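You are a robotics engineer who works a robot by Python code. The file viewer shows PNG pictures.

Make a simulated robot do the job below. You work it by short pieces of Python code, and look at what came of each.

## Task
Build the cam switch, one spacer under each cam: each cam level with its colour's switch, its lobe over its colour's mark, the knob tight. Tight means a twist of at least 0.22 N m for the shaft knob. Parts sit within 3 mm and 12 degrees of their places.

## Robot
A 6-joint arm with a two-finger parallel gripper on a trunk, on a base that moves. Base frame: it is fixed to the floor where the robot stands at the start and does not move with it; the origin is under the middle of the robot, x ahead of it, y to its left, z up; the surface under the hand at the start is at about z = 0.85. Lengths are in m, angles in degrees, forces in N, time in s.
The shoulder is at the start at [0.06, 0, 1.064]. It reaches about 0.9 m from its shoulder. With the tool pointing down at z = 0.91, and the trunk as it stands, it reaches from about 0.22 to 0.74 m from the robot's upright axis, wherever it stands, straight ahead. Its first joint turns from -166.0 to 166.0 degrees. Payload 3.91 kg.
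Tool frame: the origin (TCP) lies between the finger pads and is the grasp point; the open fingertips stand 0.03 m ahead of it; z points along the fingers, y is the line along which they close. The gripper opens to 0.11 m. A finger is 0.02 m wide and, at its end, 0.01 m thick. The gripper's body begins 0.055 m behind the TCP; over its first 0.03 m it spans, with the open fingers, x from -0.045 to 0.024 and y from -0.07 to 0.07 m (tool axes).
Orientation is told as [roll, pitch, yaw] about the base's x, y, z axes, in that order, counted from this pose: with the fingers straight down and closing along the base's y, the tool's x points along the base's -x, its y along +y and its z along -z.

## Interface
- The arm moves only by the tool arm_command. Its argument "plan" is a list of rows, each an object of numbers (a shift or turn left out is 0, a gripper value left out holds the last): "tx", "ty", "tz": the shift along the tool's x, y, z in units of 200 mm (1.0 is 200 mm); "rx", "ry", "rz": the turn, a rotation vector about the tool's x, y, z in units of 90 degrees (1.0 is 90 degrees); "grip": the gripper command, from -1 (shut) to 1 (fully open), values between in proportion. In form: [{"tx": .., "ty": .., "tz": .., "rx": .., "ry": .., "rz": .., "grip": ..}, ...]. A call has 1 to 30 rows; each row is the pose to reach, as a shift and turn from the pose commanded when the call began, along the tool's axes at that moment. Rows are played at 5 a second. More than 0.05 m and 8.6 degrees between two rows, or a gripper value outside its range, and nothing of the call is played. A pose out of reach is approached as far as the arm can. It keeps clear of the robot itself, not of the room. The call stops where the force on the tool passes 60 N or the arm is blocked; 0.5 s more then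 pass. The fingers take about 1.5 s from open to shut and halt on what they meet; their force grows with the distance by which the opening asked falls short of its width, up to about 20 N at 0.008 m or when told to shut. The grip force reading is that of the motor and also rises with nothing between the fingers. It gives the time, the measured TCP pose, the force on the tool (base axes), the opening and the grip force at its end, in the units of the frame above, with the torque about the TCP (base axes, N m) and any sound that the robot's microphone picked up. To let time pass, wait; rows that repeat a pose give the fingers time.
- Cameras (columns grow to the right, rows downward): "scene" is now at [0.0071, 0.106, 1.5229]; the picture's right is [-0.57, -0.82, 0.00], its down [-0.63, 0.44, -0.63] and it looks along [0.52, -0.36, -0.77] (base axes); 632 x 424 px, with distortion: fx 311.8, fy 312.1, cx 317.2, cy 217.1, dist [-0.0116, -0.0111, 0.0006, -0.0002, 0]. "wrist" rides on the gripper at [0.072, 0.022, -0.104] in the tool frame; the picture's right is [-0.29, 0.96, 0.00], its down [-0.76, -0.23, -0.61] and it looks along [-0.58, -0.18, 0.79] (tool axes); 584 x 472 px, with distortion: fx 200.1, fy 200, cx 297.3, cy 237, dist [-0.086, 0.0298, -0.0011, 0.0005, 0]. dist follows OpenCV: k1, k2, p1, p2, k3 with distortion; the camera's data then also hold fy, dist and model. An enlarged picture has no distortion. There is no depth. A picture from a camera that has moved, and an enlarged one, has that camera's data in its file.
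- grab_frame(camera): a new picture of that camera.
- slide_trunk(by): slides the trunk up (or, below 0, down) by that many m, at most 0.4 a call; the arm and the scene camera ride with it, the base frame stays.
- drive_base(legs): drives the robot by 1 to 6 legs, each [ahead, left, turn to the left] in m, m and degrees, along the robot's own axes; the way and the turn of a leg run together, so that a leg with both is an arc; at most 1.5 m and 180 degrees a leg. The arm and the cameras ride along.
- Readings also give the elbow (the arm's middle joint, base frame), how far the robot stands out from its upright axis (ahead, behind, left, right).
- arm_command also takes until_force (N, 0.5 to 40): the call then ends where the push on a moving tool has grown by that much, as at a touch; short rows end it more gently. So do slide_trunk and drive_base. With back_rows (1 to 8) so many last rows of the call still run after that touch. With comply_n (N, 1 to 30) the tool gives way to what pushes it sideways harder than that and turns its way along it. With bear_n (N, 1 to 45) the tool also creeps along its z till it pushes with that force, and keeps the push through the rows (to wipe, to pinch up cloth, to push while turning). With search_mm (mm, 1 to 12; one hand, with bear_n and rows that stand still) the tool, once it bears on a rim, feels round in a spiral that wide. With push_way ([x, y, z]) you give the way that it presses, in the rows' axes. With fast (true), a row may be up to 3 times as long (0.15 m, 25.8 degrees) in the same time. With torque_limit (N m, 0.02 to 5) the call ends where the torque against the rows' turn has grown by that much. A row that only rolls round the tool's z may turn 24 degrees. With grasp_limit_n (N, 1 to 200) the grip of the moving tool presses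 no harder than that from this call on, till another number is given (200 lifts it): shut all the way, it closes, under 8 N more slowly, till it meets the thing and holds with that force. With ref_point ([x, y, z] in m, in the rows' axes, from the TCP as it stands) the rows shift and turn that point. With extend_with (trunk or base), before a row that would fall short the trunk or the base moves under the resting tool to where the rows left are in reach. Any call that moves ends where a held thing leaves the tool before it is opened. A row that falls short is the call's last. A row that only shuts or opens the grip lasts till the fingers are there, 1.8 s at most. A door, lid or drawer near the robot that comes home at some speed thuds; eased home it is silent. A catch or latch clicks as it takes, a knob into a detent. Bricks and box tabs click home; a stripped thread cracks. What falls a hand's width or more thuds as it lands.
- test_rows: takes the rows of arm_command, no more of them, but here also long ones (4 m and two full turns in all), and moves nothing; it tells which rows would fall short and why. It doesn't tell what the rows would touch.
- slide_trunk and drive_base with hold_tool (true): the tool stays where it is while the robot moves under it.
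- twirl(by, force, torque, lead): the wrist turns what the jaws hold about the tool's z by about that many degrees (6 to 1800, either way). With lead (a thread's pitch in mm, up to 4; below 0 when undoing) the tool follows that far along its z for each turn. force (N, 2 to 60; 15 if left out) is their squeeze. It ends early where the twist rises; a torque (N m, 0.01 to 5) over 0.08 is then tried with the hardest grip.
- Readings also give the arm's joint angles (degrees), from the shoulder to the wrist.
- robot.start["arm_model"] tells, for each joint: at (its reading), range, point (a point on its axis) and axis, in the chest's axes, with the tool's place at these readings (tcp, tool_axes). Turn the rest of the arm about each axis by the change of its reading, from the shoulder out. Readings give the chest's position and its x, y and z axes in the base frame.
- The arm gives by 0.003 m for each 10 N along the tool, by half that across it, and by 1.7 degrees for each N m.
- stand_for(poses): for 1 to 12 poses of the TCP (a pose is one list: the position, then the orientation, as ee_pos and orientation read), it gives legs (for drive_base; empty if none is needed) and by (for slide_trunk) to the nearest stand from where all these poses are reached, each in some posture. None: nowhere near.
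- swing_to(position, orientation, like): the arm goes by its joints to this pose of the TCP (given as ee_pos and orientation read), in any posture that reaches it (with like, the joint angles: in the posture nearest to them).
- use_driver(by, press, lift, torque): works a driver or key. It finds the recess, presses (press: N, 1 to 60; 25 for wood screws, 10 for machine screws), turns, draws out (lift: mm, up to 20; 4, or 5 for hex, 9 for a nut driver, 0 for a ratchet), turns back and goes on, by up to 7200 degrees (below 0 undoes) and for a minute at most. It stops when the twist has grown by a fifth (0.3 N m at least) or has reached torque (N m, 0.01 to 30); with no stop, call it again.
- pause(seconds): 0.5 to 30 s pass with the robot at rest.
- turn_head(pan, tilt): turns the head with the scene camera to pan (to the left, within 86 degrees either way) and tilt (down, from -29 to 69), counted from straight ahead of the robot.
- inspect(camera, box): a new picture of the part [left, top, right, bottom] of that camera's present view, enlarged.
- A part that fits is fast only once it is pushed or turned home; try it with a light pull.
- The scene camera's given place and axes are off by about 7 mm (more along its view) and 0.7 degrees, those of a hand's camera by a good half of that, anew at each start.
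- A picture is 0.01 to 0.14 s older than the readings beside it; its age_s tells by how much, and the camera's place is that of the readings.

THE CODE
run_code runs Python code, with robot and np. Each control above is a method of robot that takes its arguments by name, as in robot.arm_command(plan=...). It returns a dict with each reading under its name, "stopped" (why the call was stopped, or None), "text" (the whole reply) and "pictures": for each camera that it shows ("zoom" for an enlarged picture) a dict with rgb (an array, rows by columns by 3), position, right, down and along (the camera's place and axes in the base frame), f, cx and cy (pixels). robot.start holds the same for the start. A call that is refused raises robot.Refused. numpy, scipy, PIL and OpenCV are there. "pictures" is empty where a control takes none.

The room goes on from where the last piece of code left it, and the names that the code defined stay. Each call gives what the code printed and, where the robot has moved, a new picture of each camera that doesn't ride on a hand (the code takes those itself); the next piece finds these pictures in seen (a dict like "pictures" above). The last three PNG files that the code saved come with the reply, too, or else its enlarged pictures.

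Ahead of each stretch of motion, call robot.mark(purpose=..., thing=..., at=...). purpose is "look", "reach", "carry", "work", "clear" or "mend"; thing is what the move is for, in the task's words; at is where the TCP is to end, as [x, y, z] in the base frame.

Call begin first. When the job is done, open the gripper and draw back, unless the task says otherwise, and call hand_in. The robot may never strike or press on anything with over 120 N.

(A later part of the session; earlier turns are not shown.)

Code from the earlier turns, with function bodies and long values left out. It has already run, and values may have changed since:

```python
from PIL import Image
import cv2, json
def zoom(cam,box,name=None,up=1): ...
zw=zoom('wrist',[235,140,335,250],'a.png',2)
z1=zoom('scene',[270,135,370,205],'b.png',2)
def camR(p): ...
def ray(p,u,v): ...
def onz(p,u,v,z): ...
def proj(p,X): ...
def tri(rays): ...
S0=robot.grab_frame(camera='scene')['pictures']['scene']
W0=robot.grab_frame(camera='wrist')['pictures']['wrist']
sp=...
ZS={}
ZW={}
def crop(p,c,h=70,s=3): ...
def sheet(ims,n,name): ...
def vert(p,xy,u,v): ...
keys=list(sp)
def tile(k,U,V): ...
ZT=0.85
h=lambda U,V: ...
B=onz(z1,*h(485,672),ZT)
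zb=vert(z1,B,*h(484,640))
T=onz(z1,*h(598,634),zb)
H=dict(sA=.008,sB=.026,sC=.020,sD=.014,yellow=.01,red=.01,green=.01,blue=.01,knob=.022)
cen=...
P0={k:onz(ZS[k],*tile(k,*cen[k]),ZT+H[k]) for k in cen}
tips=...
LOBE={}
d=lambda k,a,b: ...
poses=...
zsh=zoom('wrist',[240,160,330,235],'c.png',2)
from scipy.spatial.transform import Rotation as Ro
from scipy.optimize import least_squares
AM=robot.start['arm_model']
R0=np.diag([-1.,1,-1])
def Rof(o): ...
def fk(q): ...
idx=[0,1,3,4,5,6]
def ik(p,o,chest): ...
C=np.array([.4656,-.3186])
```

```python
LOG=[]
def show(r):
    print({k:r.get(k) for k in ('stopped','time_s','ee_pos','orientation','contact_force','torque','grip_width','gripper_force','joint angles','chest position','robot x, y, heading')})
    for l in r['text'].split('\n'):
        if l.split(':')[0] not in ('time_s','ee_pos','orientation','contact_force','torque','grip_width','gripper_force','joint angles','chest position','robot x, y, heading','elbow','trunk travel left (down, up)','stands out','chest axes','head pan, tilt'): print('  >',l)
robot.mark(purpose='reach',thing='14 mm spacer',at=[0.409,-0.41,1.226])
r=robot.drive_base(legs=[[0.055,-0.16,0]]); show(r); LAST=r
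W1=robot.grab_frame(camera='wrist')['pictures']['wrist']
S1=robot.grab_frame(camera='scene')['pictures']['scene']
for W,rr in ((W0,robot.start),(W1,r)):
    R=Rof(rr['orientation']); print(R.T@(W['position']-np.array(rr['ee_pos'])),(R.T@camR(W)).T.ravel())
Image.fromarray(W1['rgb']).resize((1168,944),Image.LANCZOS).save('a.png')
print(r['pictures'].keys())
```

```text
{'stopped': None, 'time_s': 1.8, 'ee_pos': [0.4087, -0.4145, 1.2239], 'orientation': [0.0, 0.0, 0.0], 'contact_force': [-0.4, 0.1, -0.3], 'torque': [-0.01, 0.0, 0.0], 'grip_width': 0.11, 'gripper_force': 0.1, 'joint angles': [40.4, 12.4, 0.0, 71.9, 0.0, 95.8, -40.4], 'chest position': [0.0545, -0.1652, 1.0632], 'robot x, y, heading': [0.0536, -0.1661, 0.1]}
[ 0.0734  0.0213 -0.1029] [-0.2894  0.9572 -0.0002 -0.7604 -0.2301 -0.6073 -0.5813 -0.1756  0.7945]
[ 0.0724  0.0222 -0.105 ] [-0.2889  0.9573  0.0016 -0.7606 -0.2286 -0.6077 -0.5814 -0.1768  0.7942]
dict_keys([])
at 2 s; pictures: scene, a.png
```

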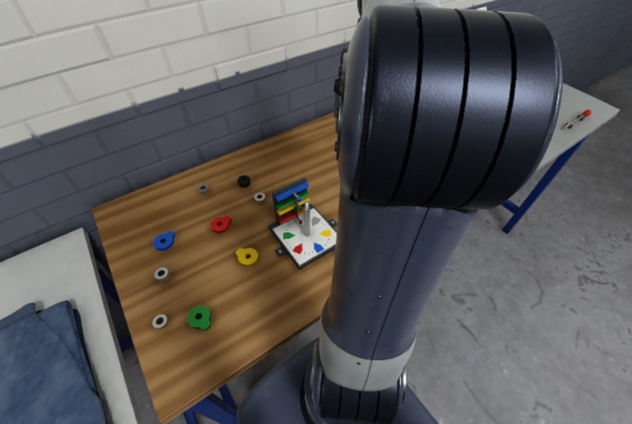

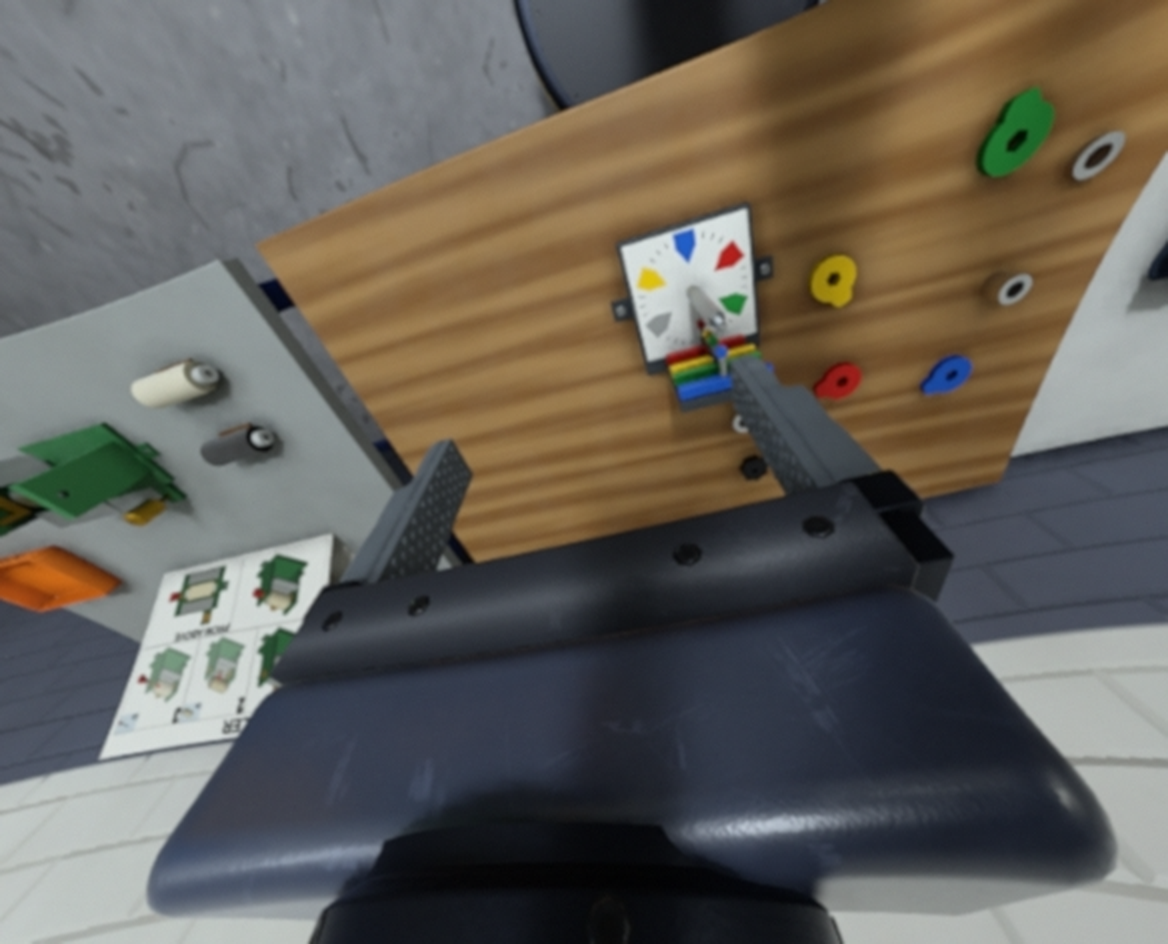

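```python
from scipy import ndimage as ni
def circ(r,n=60,a0=0,a1=360):
    a=np.radians(np.linspace(a0,a1,n,endpoint=False)); N=np.c_[np.cos(a),np.sin(a)]; return r*N,N
def seg(a,b,n=6,m=.15):
    a,b=np.array(a,float),np.array(b,float);t=np.linspace(m,1-m,n)[:,None];d=(b-a)/np.linalg.norm(b-a)
    return a+t*(b-a),np.tile([d[1],-d[0]],(n,1))
def cat(l): return np.vstack([a for a,b in l]),np.vstack([b for a,b in l])
u2=lambda a:np.array([np.cos(np.radians(a)),np.sin(np.radians(a))])
def hexm(r): return cat([seg(r*u2(60*i),r*u2(60*i+60),8) for i in range(6)])
neg=lambda m:(m[0],-m[1])
M_sp=cat([circ(15),neg(circ(8.5,40))])
M_cam=cat([circ(24,70,30,330),neg(hexm(8.45)),seg((33.3,-7),(33.3,7),10)])
def rot2(a): c,s=u2(a); return np.array([[c,-s],[s,c]])
def rect(p,c,half=45,res=.15):
    g=np.arange(-half,half+1e-6,res)/1e3;X,Y=np.meshgrid(g,g)
    uv=proj(p,np.c_[X.ravel()+c[0],Y.ravel()+c[1],np.full(X.size,c[2])]).astype(np.float32)
    return cv2.remap(p['rgb'],uv[:,0].reshape(X.shape),uv[:,1].reshape(X.shape),cv2.INTER_CUBIC,borderMode=cv2.BORDER_REPLICATE)
def fitm(p,c,model,ang=0,srch=10,res=.15,half=None,scale=1.,free_ang=False,wins=(1.2,.7,.5)):
    Pm,Nm=model; half=half or float(np.ceil((np.abs(Pm).max()+srch+3)/res)*res)
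    im=rect(p,c,half,res); f=ni.gaussian_filter(im.astype(np.float32),(1.3,1.3,0))
    gx,gy=np.gradient(f,axis=1),np.gradient(f,axis=0)
    Pr,Nr=scale*Pm@rot2(ang).T,Nm@rot2(ang).T;n=int(srch/res);sc=np.zeros((2*n+1,2*n+1))
    for q,nn in zip(Pr,Nr):
        j,i=np.round((q+half)/res).astype(int)
        g=gx[i-n:i+n+1,j-n:j+n+1]*nn[0]+gy[i-n:i+n+1,j-n:j+n+1]*nn[1]; sc+=np.sqrt(np.linalg.norm(g,axis=2))
    sc=ni.gaussian_filter(sc,1.5);i,j=np.unravel_index(sc.argmax(),sc.shape);x=np.array([(j-n)*res,(i-n)*res,ang,scale])
    for w in wins:
        Pr,Nr=x[3]*Pm@rot2(x[2]).T+x[:2],Nm@rot2(x[2]).T;t=np.linspace(-w,w,41)
        Q=(Pr[:,None]+t[None,:,None]*Nr[:,None]+half)/res
        G=np.sqrt(sum((ni.map_coordinates(gx[...,k],[Q[...,1],Q[...,0]],order=3)*Nr[:,:1]+ni.map_coordinates(gy[...,k],[Q[...,1],Q[...,0]],order=3)*Nr[:,1:])**2 for k in range(3)))
        b=G.argmax(1);ok=(b>0)&(b<40)&(G.max(1)>.25*np.median(G.max(1)));E=Pr+t[b][:,None]*Nr
        fun=lambda y:np.r_[((y[3]*Pm@rot2(y[2]).T+y[:2]-E)*Nr).sum(1)[ok],(y[2]-ang)*(0.001 if free_ang else 10)]
        s=least_squares(fun,x,loss='cauchy',f_scale=.1);x=s.x
    vis=im.copy()
    for q in (x[3]*Pm@rot2(x[2]).T+x[:2]+half)/res: cv2.circle(vis,tuple(int(round(v)) for v in q),1,(255,0,255),-1)
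    return dict(X=np.array([c[0]+x[0]/1e3,c[1]+x[1]/1e3,c[2]]),ang=x[2],s=x[3],err=float(np.median(np.abs(s.fun))),ok=ok.mean(),vis=Image.fromarray(vis[::-1]).resize((360,360)))
def zat(cam,full,X,rad):
    pts=proj(full,np.array(X)+np.array([[rad*a,rad*b,0] for a in(-1,1) for b in(-1,1)]));Hh,Ww=full['rgb'].shape[:2]
    c=proj(full,X)
    if not(5<c[0]<Ww-5 and 5<c[1]<Hh-5) or (np.array(X)-full['position'])@full['along']<0.02: return None
    lo,hi=np.minimum(pts.min(0),c-[45,34]),np.maximum(pts.max(0),c+[45,34])
    return zoom(cam,[max(lo[0],0),max(lo[1],0),min(hi[0],Ww),min(hi[1],Hh)])
MK=dict(mblue=180,mred=120,mgreen=60,myellow=240)
def markc(p,c):
    half,res=33,.15; im=rect(p,c,half,res); f=ni.gaussian_filter(im.astype(float),(1,1,0)); m=f.min(2)
    lo=np.percentile(m[160:280,160:280],10); hi=np.percentile(m,75); L,n=ni.label(m<(lo+hi)/2)
    l=np.bincount(L[180:260,180:260].ravel(),minlength=2)[1:].argmax()+1; i,j=ni.center_of_mass(L==l); A=(L==l).sum()*res**2
    vis=im.copy(); vis[(L==l)^ni.binary_erosion(L==l)]=(255,0,255)
    return dict(X=np.array([c[0]+(j*res-half)/1e3,c[1]+(i*res-half)/1e3,c[2]]),s=A,ang=0,err=0,ok=1,vis=Image.fromarray(vis[::-1]).resize((360,360)))
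PT={k:v.copy() for k,v in P0.items()}
for k,a in MK.items(): PT[k]=np.r_[np.array([.468,-.317])+.049*u2(a),.861]
OBS=[]
def observe(cam,tag,names,out='a.png',srch=10):
    full=robot.grab_frame(camera=cam)['pictures'][cam];ims=[];res={}
    for k in names:
        p=zat(cam,full,PT[k],.028 if k[0]=='s' else .04)
        if p is None: print(k,'out of view');continue
        f=markc(p,PT[k]) if k in MK else fitm(p,PT[k],M_cam,LOBE[k],free_ang=True,srch=srch) if k in LOBE else fitm(p,PT[k],M_sp,srch=srch)
        addobs(cam,tag,k,p,f['X'],f);ims.append(f['vis']);res[k]=f;f['p']=p
        print(tag,k,f['X'],'ang %.1f s %.3f err %.2f ok %.2f'%(f['ang'],f['s'],f['err'],f['ok']))
    if ims and out: sheet(ims,min(4,len(ims)),out)
    return res
def addobs(cam,tag,k,p,X,f=None):
    global OBS
    d=camR(p).T@(X-p['position']);OBS=[o for o in OBS if not(o['tag']==tag and o['k']==k)]
    OBS.append(dict(cam=cam,tag=tag,k=k,R=camR(p),o=np.array(p['position']),d=d/np.linalg.norm(d),rng=(np.linalg.norm(d)/f['s'] if f and k not in MK else None)))
a=observe('scene','S1',['yellow','red','green','blue','sA','sB','sC','sD']+list(MK),'a.png')
b=observe('wrist','W1',['yellow','red','green','blue','sA','sB']+list(MK),'b.png')
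zs1=zat('scene',S1,[.468,-.317,.93],.05);Image.fromarray(zs1['rgb']).resize((1264,842),Image.BICUBIC).save('c.png')
zw1=zat('wrist',W1,[.468,-.317,.96],.03)
```

```text
S1 yellow [ 0.5004 -0.1551  0.86  ] ang 23.7 s 1.012 err 0.04 ok 0.93
S1 red [ 0.6364 -0.1386  0.86  ] ang -79.1 s 1.016 err 0.06 ok 1.00
S1 green [0.4239 0.0037 0.86  ] ang -169.4 s 1.012 err 0.05 ok 0.94
S1 blue [0.6686 0.0051 0.86  ] ang -63.9 s 1.019 err 0.05 ok 1.00
S1 sA [0.4633 0.078  0.858 ] ang 0.0 s 1.011 err 0.05 ok 1.00
S1 sB [0.5644 0.0358 0.876 ] ang 0.0 s 1.013 err 0.07 ok 1.00
S1 sC [ 0.6543 -0.272   0.87  ] ang 0.0 s 1.013 err 0.08 ok 1.00
S1 sD [ 0.7878 -0.1531  0.864 ] ang 0.0 s 1.014 err 0.05 ok 0.99
S1 mblue [ 0.4203 -0.3126  0.861 ] ang 0.0 s 520.290 err 0.00 ok 1.00
S1 mred [ 0.4459 -0.2693  0.861 ] ang 0.0 s 520.650 err 0.00 ok 1.00
S1 mgreen [ 0.4964 -0.2696  0.861 ] ang 0.0 s 524.678 err 0.00 ok 1.00
S1 myellow [ 0.4454 -0.3562  0.861 ] ang 0.0 s 514.553 err 0.00 ok 1.00
W1 yellow [ 0.4957 -0.1651  0.86  ] ang 23.8 s 0.995 err 0.06 ok 0.94
W1 red [ 0.6285 -0.1483  0.86  ] ang -78.4 s 0.995 err 0.09 ok 0.97
W1 green [ 0.4209 -0.0067  0.86  ] ang -169.6 s 0.985 err 0.16 ok 0.65
W1 blue [ 0.6588 -0.0073  0.86  ] ang -63.8 s 0.998 err 0.07 ok 0.99
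W1 sA [0.4638 0.0672 0.858 ] ang -0.0 s 0.995 err 0.18 ok 0.51
W1 sB [0.5567 0.0231 0.876 ] ang 0.0 s 0.992 err 0.07 ok 1.00
W1 mblue [ 0.4168 -0.3188  0.861 ] ang 0.0 s 507.420 err 0.00 ok 1.00
W1 mred [ 0.4416 -0.2759  0.861 ] ang 0.0 s 502.200 err 0.00 ok 1.00
W1 mgreen [ 0.4916 -0.276   0.861 ] ang 0.0 s 506.317 err 0.00 ok 1.00
W1 myellow [ 0.4417 -0.362   0.861 ] ang 0.0 s 500.827 err 0.00 ok 1.00
at 2 s; pictures: a.png, b.png, c.png
```

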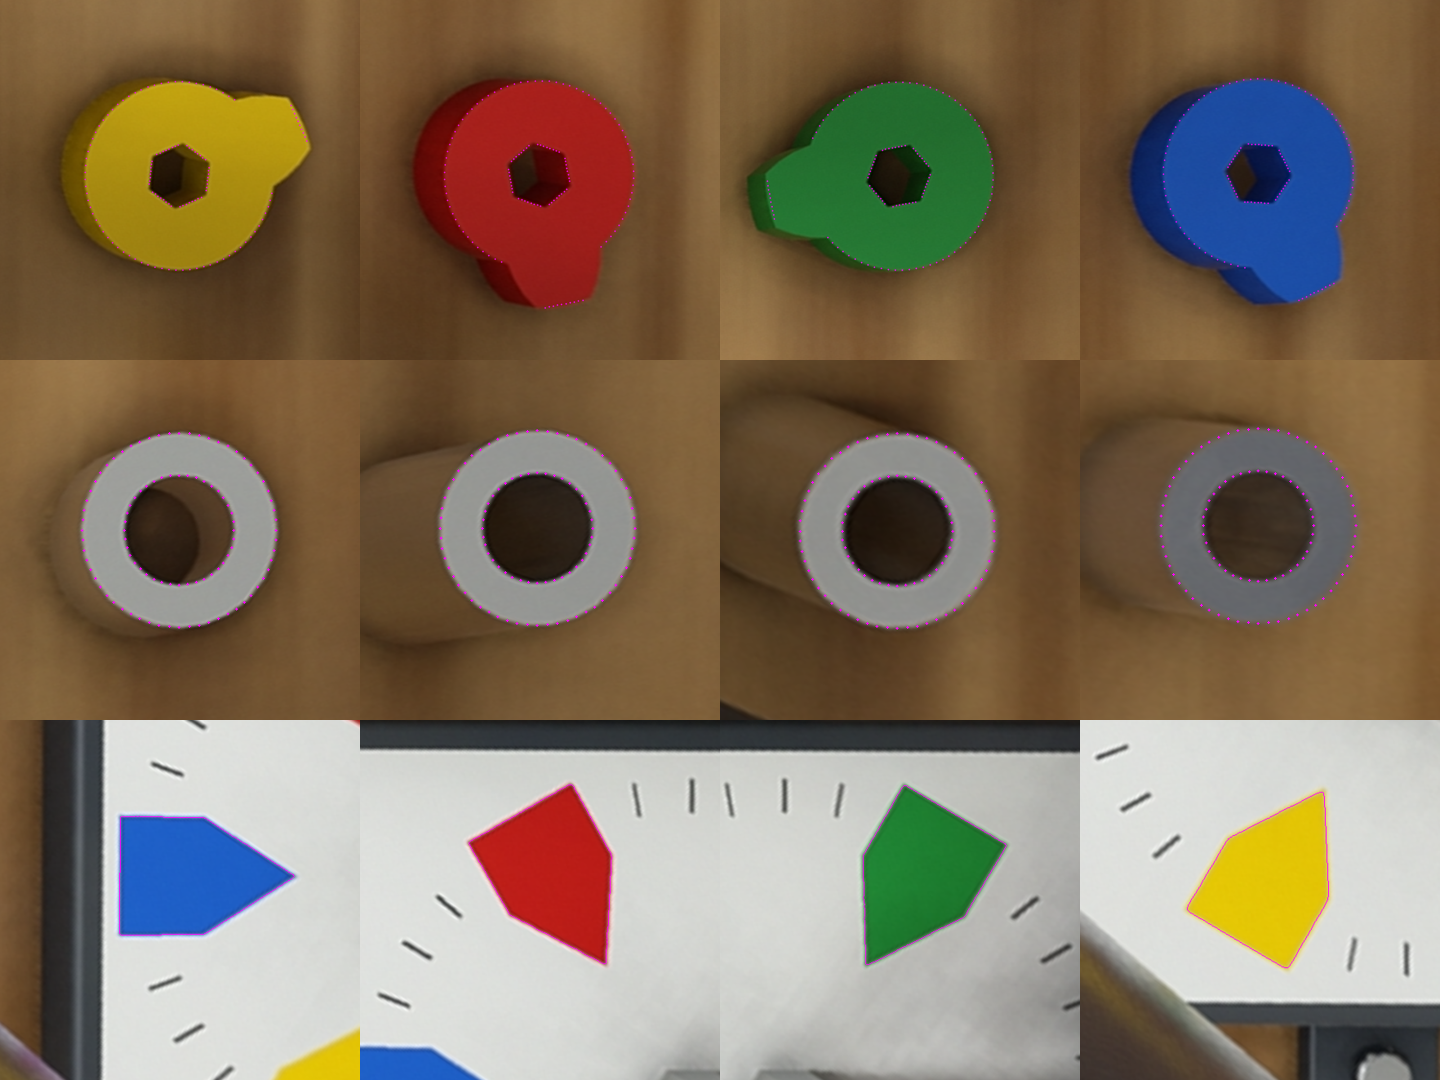

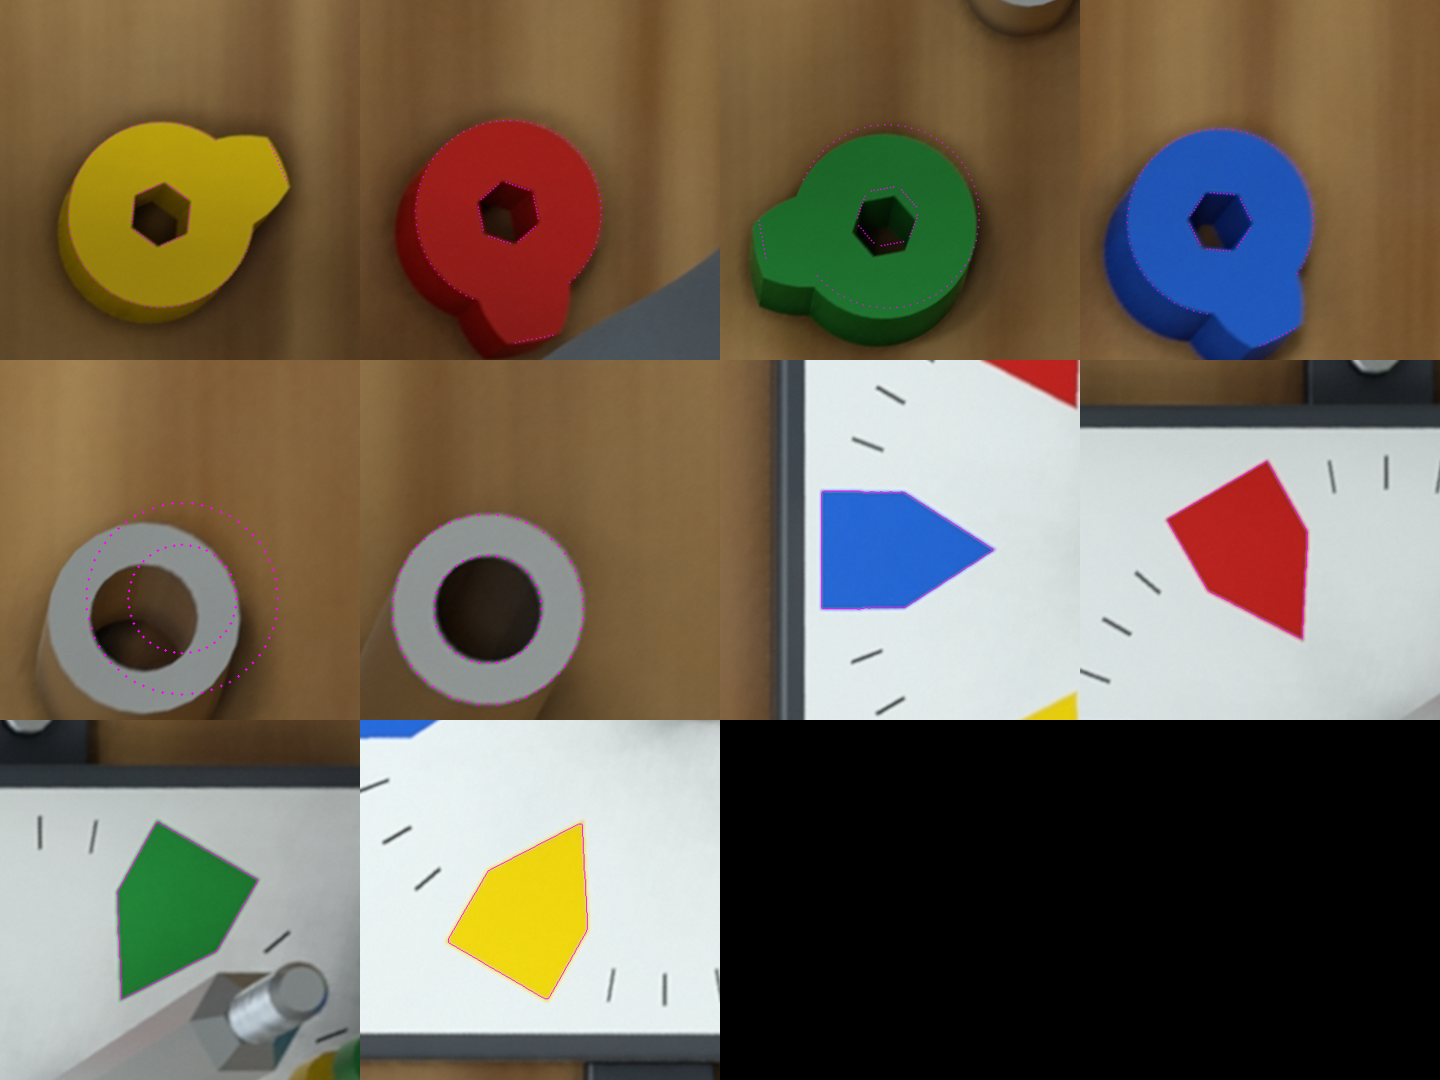

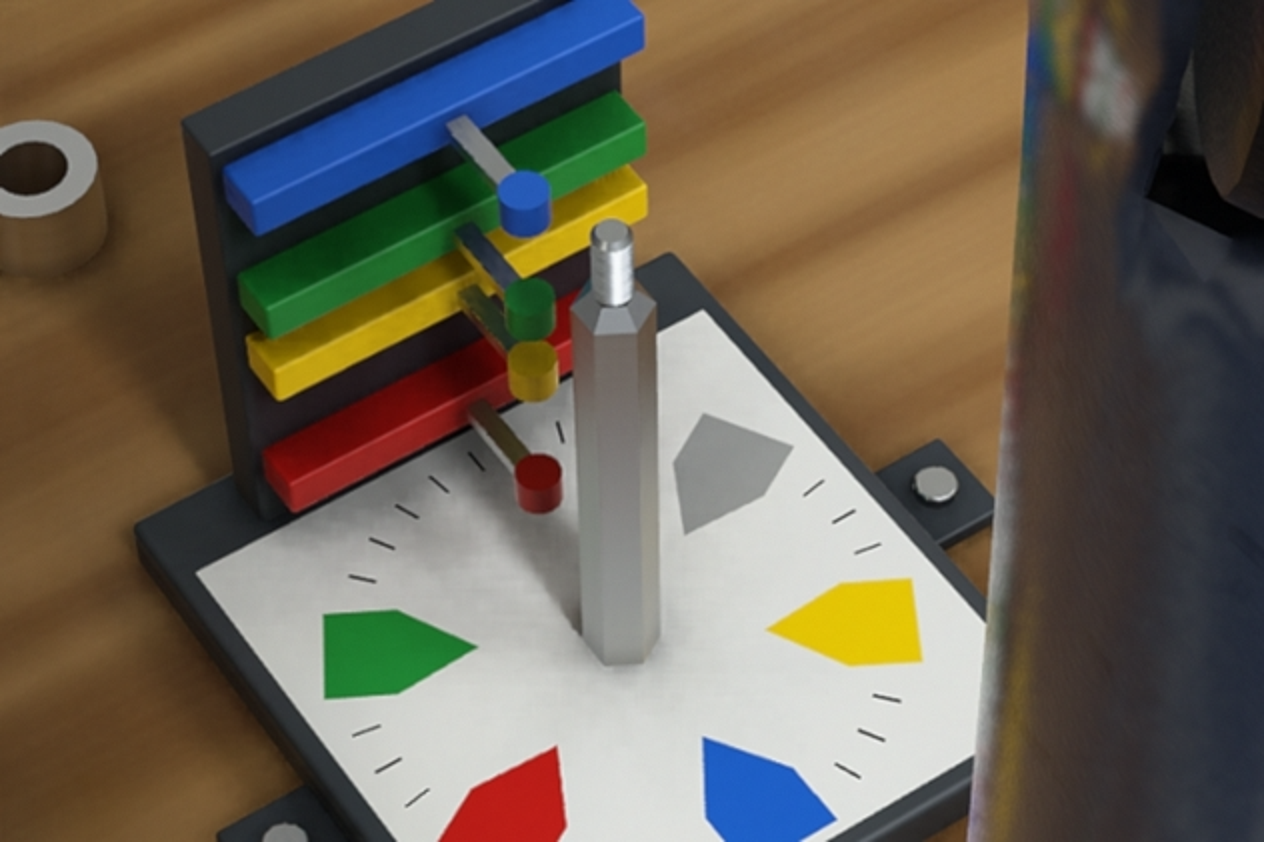

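```python
b=observe('wrist','W1',['green','sA'],None,srch=16)
for tag,cam,D in (('S0','scene',ZS),('W0','wrist',ZW)):
    for k,p in D.items():
        if k=='knob': continue
        f=fitm(p,PT[k],M_cam,LOBE[k],free_ang=True,srch=16) if k in LOBE else fitm(p,PT[k],M_sp,srch=16)
        print(tag,k,f['X'],'ang %.1f s %.3f err %.2f ok %.2f'%(f['ang'],f['s'],f['err'],f['ok']));addobs(cam,tag,k,p,f['X'],f)
for k in MK: f=markc(zw,PT[k]);addobs('wrist','W0',k,zw,f['X'])
addobs('wrist','W0','tip',zsh,onz(zsh,*h(540,686),.98)); addobs('scene','S1','tip',zs1,onz(zs1,*h(612,233),.98))
parts=['yellow','red','green','blue','sA','sB','sC','sD','knob']
CAL=dict(wrist=np.zeros(6),scene=np.zeros(6))
def bundle(verbose=False):
    global ZT,ZB,SH,BANG,ZTIP,COV
    tags=sorted({o['tag'] for o in OBS})
    def pts(x):
        D={k:np.r_[x[20+2*i:22+2*i],x[12]+H[k]] for i,k in enumerate(parts)}
        for k,a in MK.items(): D[k]=np.r_[x[14:16]+x[16]*u2(a+x[17]),x[13]]
        D['tip']=np.r_[x[14:16],x[18]]; return D
    n0=20+2*len(parts)
    def fun(x,det=False):
        D=pts(x);r=[];dd=[]
        for o in OBS:
            c=x[:6] if o['cam']=='wrist' else x[6:12]; e=x[n0+6*tags.index(o['tag']):][:6]
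            v=Ro.from_rotvec(c[3:]+e[3:]).as_matrix().T@(o['R'].T@(D[o['k']]-o['o'])-c[:3]-e[:3]);n=np.linalg.norm(v)
            s=(.00008+.0003*n)*o.get('w',1)
            r+=list((v-o['d']*n)/s)
            if o['rng']: r.append((o['rng']*x[19]/n-1)/.003)
            dd.append((o['tag'],o['k'],round(np.linalg.norm(v-o['d']*n)*1e3,2)))
        r+=list(x[:3]/.003)+list(x[3:6]/.006)+list(x[6:9]/.006)+list(x[9:12]/.01)+[(x[19]-1)/.004,(x[12]-.85)/.005]
        for i,k in enumerate(parts): r+=list((x[20+2*i:22+2*i]-P0[k][:2])/.1)
        r+=list((x[n0:].reshape(-1,6)/np.array([.00015]*3+[.0003]*3)).ravel())
        return dd if det else np.array(r)
    x0=np.r_[CAL['wrist'],CAL['scene'],.85,.861,.468,-.317,.05,0,.987,1,np.concatenate([PT[k][:2] for k in parts]),np.zeros(6*len(tags))]
    s=least_squares(fun,x0,x_scale='jac',loss='soft_l1',f_scale=2);x=s.x;sd=np.sqrt(np.diag(np.linalg.inv(s.jac.T@s.jac)))
    CAL['wrist'],CAL['scene']=x[:6],x[6:12];ZT,ZB,SH,BANG,ZTIP=x[12],x[13],x[14:16],x[17],x[18];PT.update(pts(x))
    print('cost',round(s.cost,1),'n',len(OBS),'\nwrist',x[:6]*1e3,'sd',sd[:6]*1e3,'\nscene',x[6:12]*1e3,'\nZT,ZB,SH,r,ang,tip,s',x[12:20],'sd',sd[12:20])
    print('worst',sorted(fun(x,True),key=lambda t:-t[2])[:5])
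    if verbose:
        for i,k in enumerate(parts): print(k,PT[k],sd[20+2*i:22+2*i])
addobs('scene','S0','knob',ZS['knob'],P0['knob']);OBS[-1]['w']=4
bundle(True)
fl=zoom('wrist',[170,205,265,285],'a.png',2);fr=zoom('wrist',[345,165,440,245],'b.png',2)
```

```text
W1 green [ 0.42   -0.0093  0.86  ] ang -169.4 s 0.991 err 0.05 ok 0.94
W1 sA [0.4578 0.0643 0.858 ] ang -0.0 s 0.991 err 0.05 ok 1.00
S0 yellow [ 0.5007 -0.1562  0.86  ] ang 23.6 s 1.012 err 0.07 ok 0.93
S0 red [ 0.6367 -0.1399  0.86  ] ang -79.3 s 1.017 err 0.07 ok 0.98
S0 green [0.4243 0.0027 0.86  ] ang -169.4 s 1.010 err 0.05 ok 0.93
S0 sA [0.4636 0.0765 0.858 ] ang 0.0 s 1.012 err 0.05 ok 1.00
S0 sB [0.565 0.034 0.876] ang 0.0 s 1.012 err 0.07 ok 1.00
S0 sC [ 0.6547 -0.2734  0.87  ] ang -0.0 s 1.011 err 0.10 ok 1.00
S0 blue [0.669  0.0034 0.86  ] ang -64.5 s 1.020 err 0.05 ok 1.00
S0 sD [ 0.788  -0.1551  0.864 ] ang 0.0 s 1.016 err 0.08 ok 1.00
W0 yellow [ 0.4947 -0.1637  0.86  ] ang 25.7 s 0.999 err 0.04 ok 0.96
W0 red [ 0.6277 -0.1469  0.86  ] ang -81.0 s 0.999 err 0.08 ok 0.97
W0 green [ 0.4189 -0.0073  0.86  ] ang -169.4 s 0.996 err 0.05 ok 0.96
W0 sA [0.4569 0.0661 0.858 ] ang -0.0 s 0.997 err 0.07 ok 1.00
W0 sB [0.556  0.0247 0.876 ] ang 0.0 s 0.997 err 0.07 ok 1.00
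W0 sC [ 0.6458 -0.2779  0.87  ] ang 0.0 s 1.001 err 0.08 ok 1.00
cost 16.6 n 43 
wrist [ 0.5976  0.1768 -1.75    3.7777  3.1044 -1.3961] sd [2.7102 2.5952 2.659  1.7399 1.4852 1.3725] 
scene [ 0.8291 -1.8893  4.9542 -5.8146  6.6958 -9.9153] 
ZT,ZB,SH,r,ang,tip,s [ 0.8476  0.8615  0.4641 -0.3164  0.0498  0.0544  0.9886  1.0044] sd [0.0026 0.0026 0.0029 0.0028 0.0001 0.1353 0.0025 0.0017]
worst [('S0', 'sB', np.float64(0.36)), ('W1', 'sA', np.float64(0.29)), ('S0', 'sA', np.float64(0.28)), ('W1', 'sB', np.float64(0.27)), ('S0', 'red', np.float64(0.26))]
yellow [ 0.494  -0.1604  0.8576] [0.0029 0.0028]
red [ 0.6276 -0.1432  0.8576] [0.003  0.0028]
green [ 0.4173 -0.0028  0.8576] [0.0029 0.0028]
blue [ 0.6579 -0.0009  0.8576] [0.003  0.0029]
sA [0.4555 0.0711 0.8556] [0.0029 0.0028]
sB [0.5554 0.0296 0.8736] [0.0029 0.0028]
sC [ 0.6461 -0.2752  0.8676] [0.003  0.0029]
sD [ 0.7758 -0.1568  0.8616] [0.0031 0.0029]
knob [ 0.7318 -0.2686  0.8696] [0.0039 0.0034]
at 2 s; pictures: a.png, b.png
```

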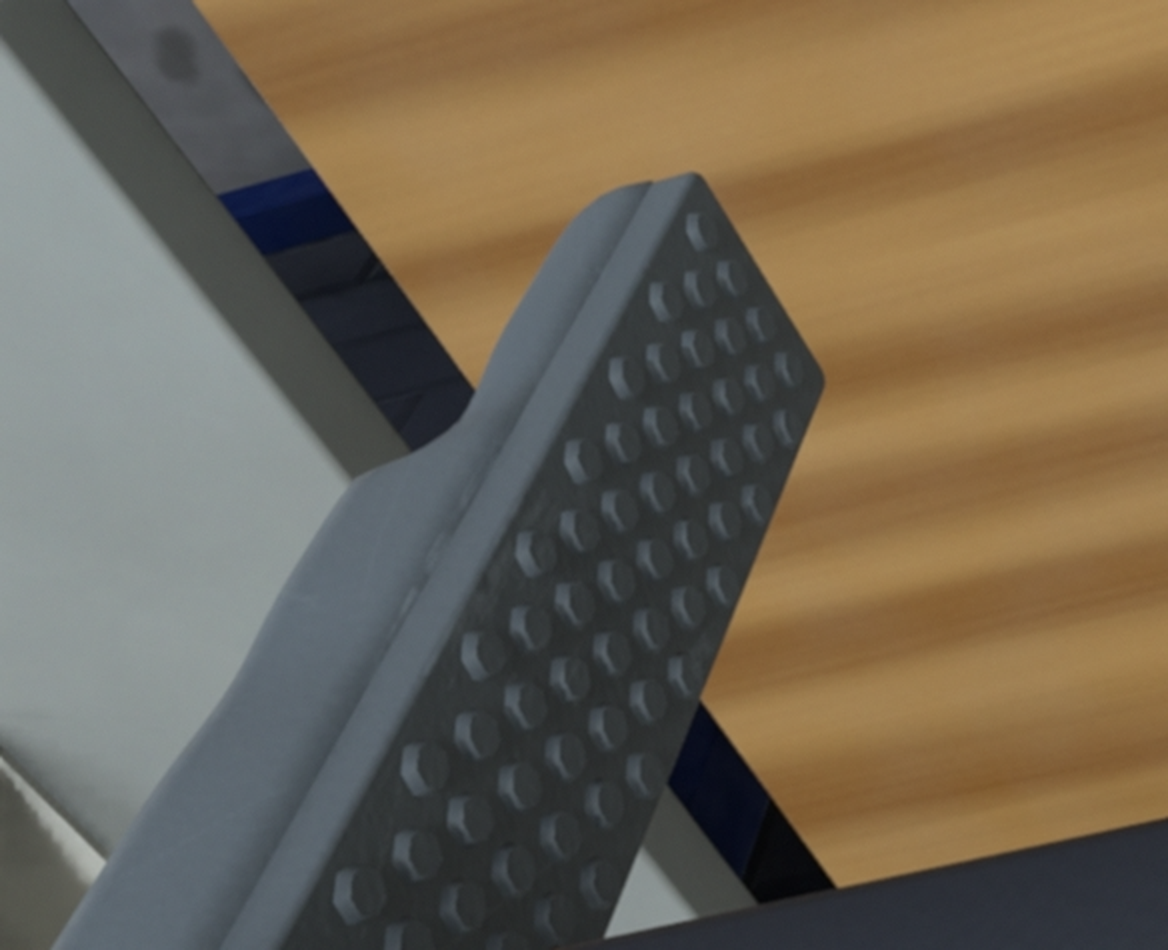

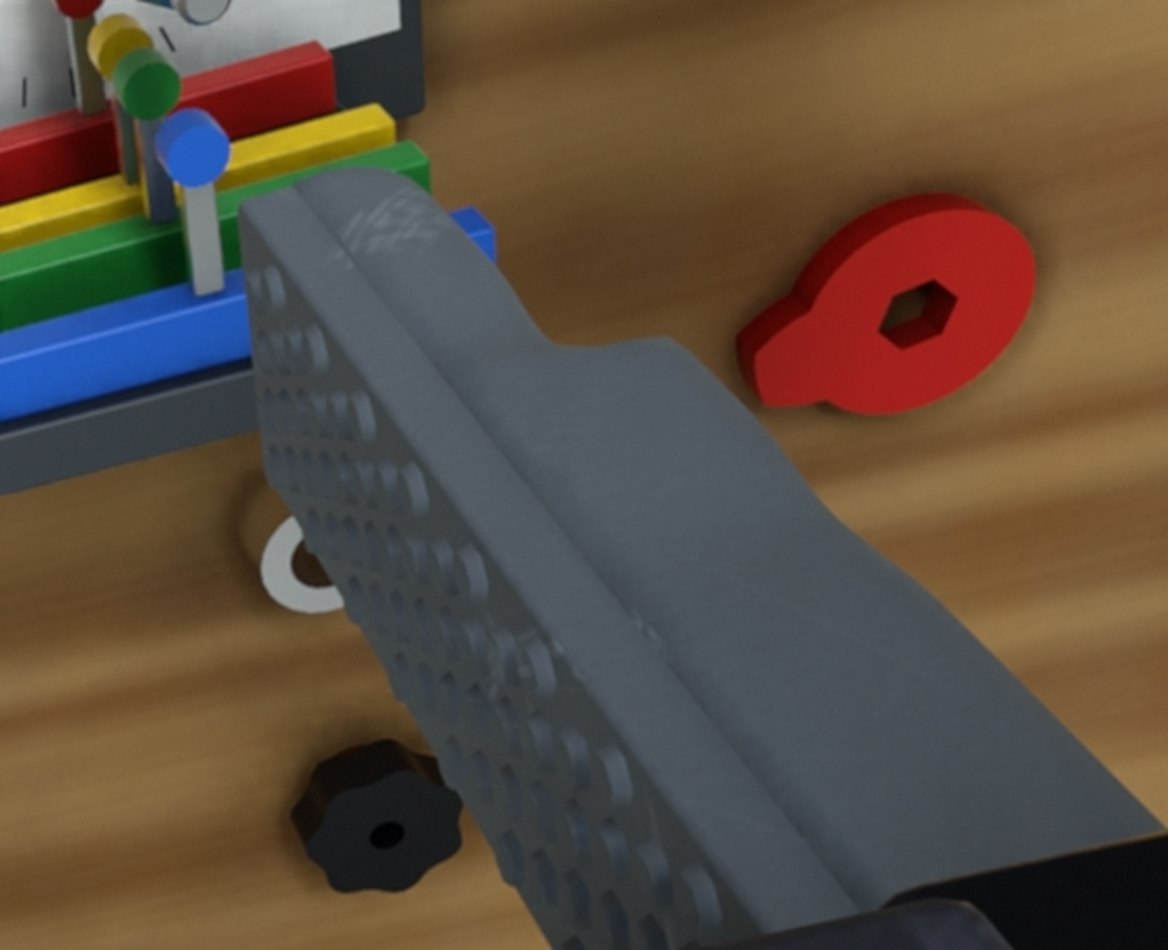

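```python
addobs('wrist','W1','knob',fr,onz(fr,*h(387,835),.87));OBS[-1]['w']=3
MOUNT=[]
def addmount(W,rr):
    R=Rof(rr['orientation']);MOUNT.append((R.T@(W['position']-np.array(rr['ee_pos'])),R.T@camR(W)))
addmount(W0,robot.start);addmount(W1,LAST)
TM=np.array([.072,.022,-.104]);RM=Ro.from_matrix([m[1] for m in MOUNT]).mean().as_matrix()
def fix(p,cam='wrist'):
    c=CAL[cam];R=camR(p);q=dict(p);q['position']=np.array(p['position'])+R@c[:3];R=R@Ro.from_rotvec(c[3:]).as_matrix()
    q['right'],q['down'],q['along']=R.T;return q
def intool(p,cal=True):
    q=dict(p);q['position']=TM;q['right'],q['down'],q['along']=RM.T;return fix(q) if cal else q
for cal in (False,True):
    print([onz(intool(p,cal),*h(*q),.03)*1e3 for p,q in [(fl,(698,171)),(fl,(826,381)),(fr,(240,204)),(fr,(267,482))]])
def toolpose(W):
    R=camR(W)@RM.T;return np.array(W['position'])-R@TM,R
def eul(R): return Ro.from_matrix(R@R0.T).as_euler('xyz',degrees=True)
for W in (W0,W1): p,R=toolpose(W);print(p,eul(R))
print(fk(LAST['joint angles'])[0]+LAST['chest position'])
```

```text
[array([  7.6043, -57.1834,  30.    ]), array([-11.4226, -57.2539,  30.    ]), array([ 7.9817, 51.8652, 30.    ]), array([-11.7866,  51.8477,  30.    ])]
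[array([  7.9823, -56.432 ,  30.    ]), array([-11.1609, -56.4102,  30.    ]), array([ 8.5529, 53.562 , 30.    ]), array([-11.379 ,  53.5899,  30.    ])]
[ 0.3526 -0.251   1.2247] [ 0.0522 -0.0015 -0.1147]
[ 0.4083 -0.4144  1.2249] [-0.0522  0.0015  0.0147]
[ 0.408  -0.4153  1.2239]
at 2 s; pictures: none, as the robot has not moved
```

```python
import inspect as _i
FING=[(fl,(698,171)),(fl,(826,381)),(fr,(240,204)),(fr,(267,482))]
FD=[]
for p,q in FING:
    u,v=h(*q);FD.append(np.array([(u-p['cx'])/p['f'],(v-p['cy'])/p['f'],1]))
def fingres(c):
    o=TM+RM@c[:3];R=RM@Ro.from_rotvec(c[3:6]).as_matrix();Q=np.array([o+(R@d)*(.03-o[2])/(R@d)[2] for d in FD])
    return [Q[:,0].mean()/.0005,Q[:,1].mean()/.0005,(Q[2:,1].mean()-Q[:2,1].mean()-.1104)/.0008]
def bundle(verbose=False):
    global ZT,ZB,SH,BANG,ZTIP
    tags=sorted({o['tag'] for o in OBS})
    def pts(x):
        D={k:np.r_[x[20+2*i:22+2*i],x[12]+H[k]] for i,k in enumerate(parts)}
        D['knob'][2]+=x[-1]
        for k,a in MK.items(): D[k]=np.r_[x[14:16]+x[16]*u2(a+x[17]),x[13]]
        D['tip']=np.r_[x[14:16],x[18]]; return D
    n0=20+2*len(parts)
    def fun(x,det=False):
        D=pts(x);r=[];dd=[];Rc={}
        for o in OBS:
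            c=x[:6] if o['cam']=='wrist' else x[6:12]; e=x[n0+6*tags.index(o['tag']):][:6]
            if o['tag'] not in Rc: Rc[o['tag']]=cv2.Rodrigues(c[3:]+e[3:])[0].T
            v=Rc[o['tag']]@(o['R'].T@(D[o['k']]-o['o'])-c[:3]-e[:3]);n=np.linalg.norm(v)
            s=(.00008+.0003*n)*o.get('w',1)
            r+=list((v-o['d']*n)/s)
            if o['rng']: r.append((o['rng']*x[19]/n-1)/.003)
            if det: dd.append((o['tag'],o['k'],round(float(np.linalg.norm(v-o['d']*n))*1e3,2)))
        r+=list(x[:3]/.003)+list(x[3:6]/.006)+list(x[6:9]/.006)+list(x[9:12]/.01)+[(x[19]-1)/.004,(x[12]-.85)/.005,x[-1]/.005]+fingres(x)
        for i,k in enumerate(parts): r+=list((x[20+2*i:22+2*i]-P0[k][:2])/.1)
        r+=list((x[n0:-1].reshape(-1,6)/np.array([.00015]*3+[.0003]*3)).ravel())
        return dd if det else np.array(r)
    x0=np.r_[CAL['wrist'],CAL['scene'],.85,.861,.465,-.317,.05,0,.987,1,np.concatenate([PT[k][:2] for k in parts]),np.zeros(6*len(tags)+1)]
    s=least_squares(fun,x0,x_scale='jac',loss='soft_l1',f_scale=2);x=s.x;sd=np.sqrt(np.diag(np.linalg.inv(s.jac.T@s.jac)))
    CAL['wrist'],CAL['scene']=x[:6],x[6:12];ZT,ZB,SH,BANG,ZTIP=x[12],x[13],x[14:16],x[17],x[18];PT.update(pts(x))
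    print('cost',round(s.cost,1),'n',len(OBS),'\nwrist',x[:6]*1e3,'sd',sd[:6]*1e3,'\nscene',x[6:12]*1e3,'\nZT,ZB,SH,r,ang,tip,s',x[12:20],'sd',sd[12:20],'fing',np.round(fingres(x),1))
    print('worst',sorted(fun(x,True),key=lambda t:-t[2])[:5])
    if verbose:
        for i,k in enumerate(parts): print(k,PT[k],sd[20+2*i:22+2*i])
bundle(True)
def now():
    global WF
    WF=robot.grab_frame(camera='wrist')['pictures']['wrist'];return toolpose(WF)
G=lambda w:float(np.clip(w/.055-1,-1,1))
GRIP=1.
def torows(poses,p0,R0_,grips=None):
    rows=[]
    for i,(p,R) in enumerate(poses):
        t=R0_.T@(p-p0)/.2;rv=Ro.from_matrix(R0_.T@R).as_rotvec()/(np.pi/2)
        row=dict(zip(('tx','ty','tz','rx','ry','rz'),map(float,np.r_[t,rv])))
        if grips is not None: row['grip']=float(grips[i])
        rows.append(row)
    return rows
def path(ctrl,yaw,width=None,step=.045,dang=8.2,yspan=(0,1),gspan=(0,.8)):
    # rounded polyline through ctrl points; yaw and fingers change on the way
    p0,Rs=now();e0=eul(Rs);P=np.array([p0]+[np.array(c,float) for c in ctrl])
    y0=e0[2]+360*round((YAW-e0[2])/360)
    Q=[P[0]]
    for a,b,c in zip(P[:-2],P[1:-1],P[2:]):
        la,lc=np.linalg.norm(a-b),np.linalg.norm(c-b);s_=b+(a-b)*min(.5,.06/la);e_=b+(c-b)*min(.5,.06/lc)
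        Q+=[(1-t)**2*s_+2*t*(1-t)*b+t*t*e_ for t in np.linspace(0,1,15)]
    Q=np.array(Q+[P[-1]]);L=np.r_[0,np.cumsum(np.linalg.norm(np.diff(Q,axis=0),axis=1)+1e-9)]
    s=np.linspace(0,1,600);X=np.c_[[np.interp(s*L[-1],L,Q[:,i]) for i in range(3)]].T
    fy=np.clip((s-yspan[0])/(yspan[1]-yspan[0]),0,1);Y=y0+(yaw-y0)*fy
    T=np.r_[0,np.cumsum(np.maximum(np.diff(s)*L[-1]/step,np.abs(np.diff(Y))/dang))]
    n=max(2,int(np.ceil(T[-1]+1.4)));v=np.ones(n);v[0]=.5;v[-1]=.35
    if n>3: v[-2]=.75
    si=np.interp(np.cumsum(v)/v.sum()*T[-1],T,s)
    poses=[(np.array([np.interp(u,s,X[:,i]) for i in range(3)]),Rof([*(e0[:2]*(1-u)),np.interp(u,s,Y)])) for u in si]
    grips=None if width is None else GRIP+(G(width)-GRIP)*np.clip((si-gspan[0])/(gspan[1]-gspan[0]),0,1)
    return torows(poses,p0,Rs,grips)
YAW=0.
def play(rows,**kw):
    global LAST,GRIP
    LAST=robot.arm_command(plan=rows,**kw)
    for r_ in rows:
        if 'grip' in r_: GRIP=r_['grip']
    show(LAST);p,R=now();addmount(WF,LAST);print('  tool',p,eul(R),'rows',len(rows));return LAST
def go(ctrl,yaw,width=None,cmd={},**kw):
    global YAW
    rows=path(ctrl,yaw,width,**kw);r=play(rows,**cmd);YAW=yaw;return r
tgt=np.r_[PT['sD'][:2],ZT+.014+.03+.022]
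rows=path([tgt+[-.03,-.02,.06],tgt],0,.055)
print(len(rows),robot.test_rows(plan=rows)['text'])
```

```text
cost 17.0 n 44 
wrist [ 1.4988 -1.1788 -3.2104  3.8659  3.1045 -1.3849] sd [0.5476 0.4972 1.084  1.7322 1.4794 1.3718] 
scene [ 0.6205 -0.4956  3.3461 -5.9201  6.6625 -9.9228] 
ZT,ZB,SH,r,ang,tip,s [ 0.8479  0.8619  0.4624 -0.3149  0.0498  0.0541  0.989   1.0044] sd [0.0012 0.0012 0.0009 0.0007 0.0001 0.1353 0.0011 0.0017] fing [-0.1 -0.1 -0.2]
worst [('S0', 'sB', 0.36), ('S0', 'knob', 0.36), ('W1', 'sA', 0.29), ('S0', 'sA', 0.29), ('W1', 'sB', 0.27)]
yellow [ 0.4924 -0.159   0.8579] [0.001  0.0008]
red [ 0.626  -0.1418  0.8579] [0.0012 0.0009]
green [ 0.4157 -0.0014  0.8579] [0.0011 0.0009]
blue [0.6562 0.0006 0.8579] [0.0013 0.001 ]
sA [0.4538 0.0726 0.8559] [0.0011 0.0009]
sB [0.5538 0.031  0.8739] [0.0012 0.0009]
sC [ 0.6445 -0.2738  0.8679] [0.0013 0.0009]
sD [ 0.7741 -0.1553  0.8619] [0.0015 0.001 ]
knob [ 0.7278 -0.2656  0.8722] [0.0024 0.0012]
14 every row is in reach
at 2 s; pictures: scene
```

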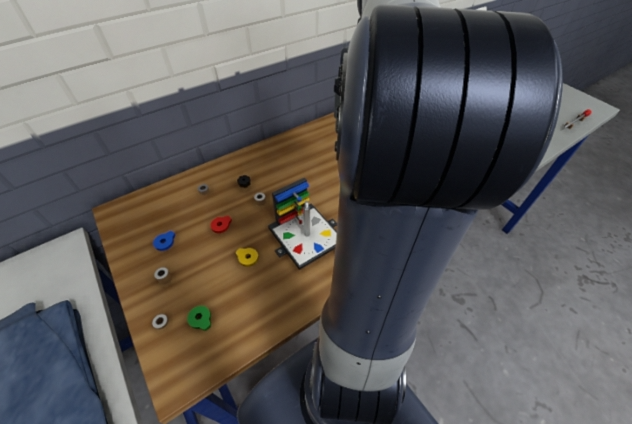

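```python
robot.mark(purpose='reach',thing='14 mm spacer',at=[float(PT['sD'][0]),float(PT['sD'][1]),float(ZT+.035)])
go([tgt+[-.03,-.02,.06],tgt],0,.055)
def wsave(n='b.png'): Image.fromarray(WF['rgb']).resize((1168,944),Image.LANCZOS).save(n)
wsave()
b=observe('wrist','W2',['sD','red','sC','blue'],'a.png',srch=7)
```

```text
{'stopped': None, 'time_s': 5.7, 'ee_pos': [0.7732, -0.1526, 0.9167], 'orientation': [0.1, 0.0, -0.1], 'contact_force': [0.1, -0.7, -0.2], 'torque': [0.02, -0.01, -0.02], 'grip_width': 0.0546, 'gripper_force': 0.1, 'joint angles': [-0.8, 70.5, 0.0, 29.9, 0.1, 79.4, 0.9], 'chest position': [0.0547, -0.1653, 1.064], 'robot x, y, heading': [0.0536, -0.166, 0.1]}
  > joints allow a turn about the tool's z of: [170.0, -170.0]
  tool [ 0.7728 -0.1545  0.9165] [ 0.1165 -0.0665 -0.0265] rows 14
W2 sD [ 0.7765 -0.1608  0.8619] ang -0.0 s 0.993 err 0.02 ok 1.00
red out of view
W2 sC [ 0.6477 -0.2781  0.8679] ang 0.0 s 0.990 err 0.05 ok 1.00
blue out of view
at 6 s; pictures: scene, b.png, a.png
```

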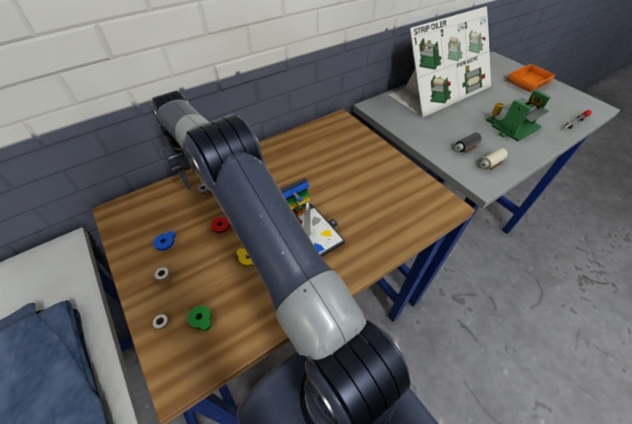

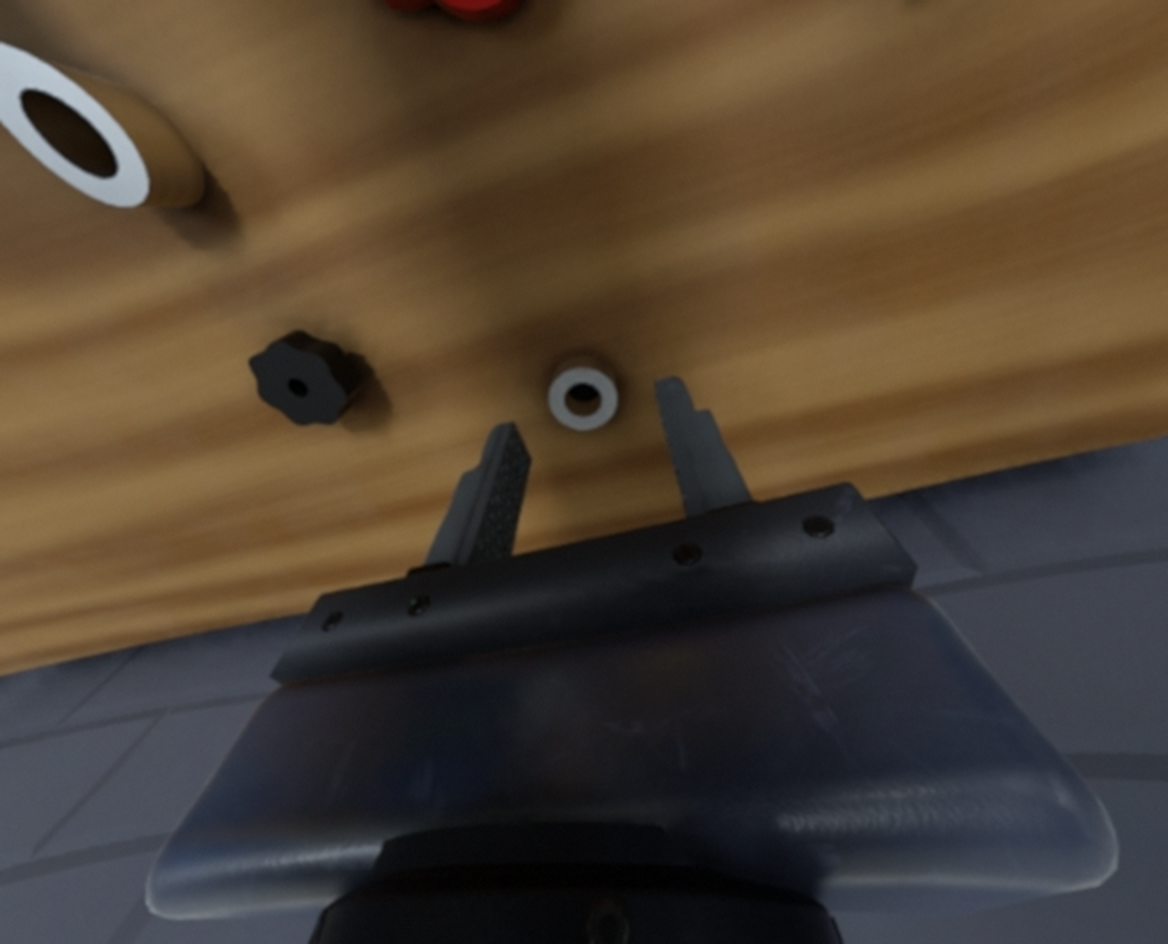

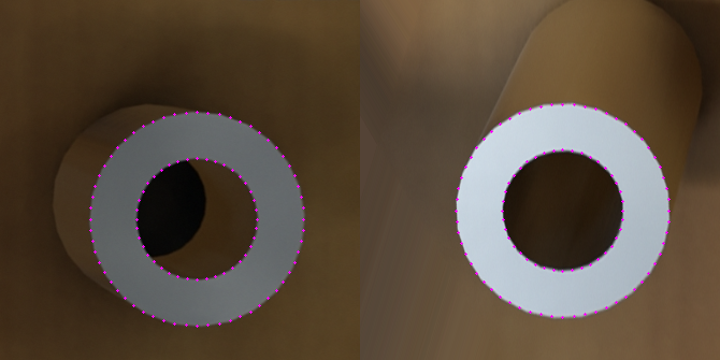

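```python
p,R=now();print(p,eul(R),tgt)
b=observe('wrist','W2',['sD','sC'],None,srch=7)
zk=zat('wrist',WF,PT['knob'],.025);Image.fromarray((255*(zk['rgb']/255.)**.5).astype('uint8')).resize((1168,950),Image.BICUBIC).save('a.png')
bundle(True)
```

```text
[ 0.7728 -0.1545  0.9165] [ 0.1165 -0.0665 -0.0265] [ 0.7741 -0.1553  0.9139]
W2 sD [ 0.7765 -0.1608  0.8619] ang 0.0 s 0.993 err 0.02 ok 1.00
W2 sC [ 0.6477 -0.2781  0.8679] ang -0.0 s 0.990 err 0.05 ok 1.00
cost 24.4 n 46 
wrist [ 2.0976 -1.3349 -3.2056  2.956  -0.8645  0.9162] sd [0.5103 0.4503 1.0836 1.0573 0.7448 1.1108] 
scene [-0.3302 -0.8382  5.1828 -5.1603  8.9785 -7.1941] 
ZT,ZB,SH,r,ang,tip,s [ 0.8485  0.8629  0.4623 -0.316   0.0497 -0.1553  0.9895  1.002 ] sd [0.001  0.0011 0.0008 0.0006 0.0001 0.1199 0.0011 0.001 ] fing [-0.1 -0.1 -0.1]
worst [('S0', 'knob', 0.38), ('W0', 'sC', 0.31), ('S0', 'sB', 0.27), ('S1', 'sA', 0.23), ('W1', 'green', 0.23)]
yellow [ 0.4928 -0.1605  0.8585] [0.0008 0.0006]
red [ 0.6263 -0.1439  0.8585] [0.0008 0.0006]
green [ 0.4169 -0.0031  0.8585] [0.0008 0.0007]
blue [ 0.6569 -0.002   0.8585] [0.0008 0.0007]
sA [0.4552 0.0705 0.8565] [0.0008 0.0007]
sB [0.5548 0.0287 0.8745] [0.0008 0.0007]
sC [ 0.6444 -0.2759  0.8685] [0.0008 0.0006]
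sD [ 0.7742 -0.158   0.8625] [0.0007 0.0006]
knob [ 0.7273 -0.2677  0.873 ] [0.0022 0.001 ]
at 6 s; pictures: a.png
```

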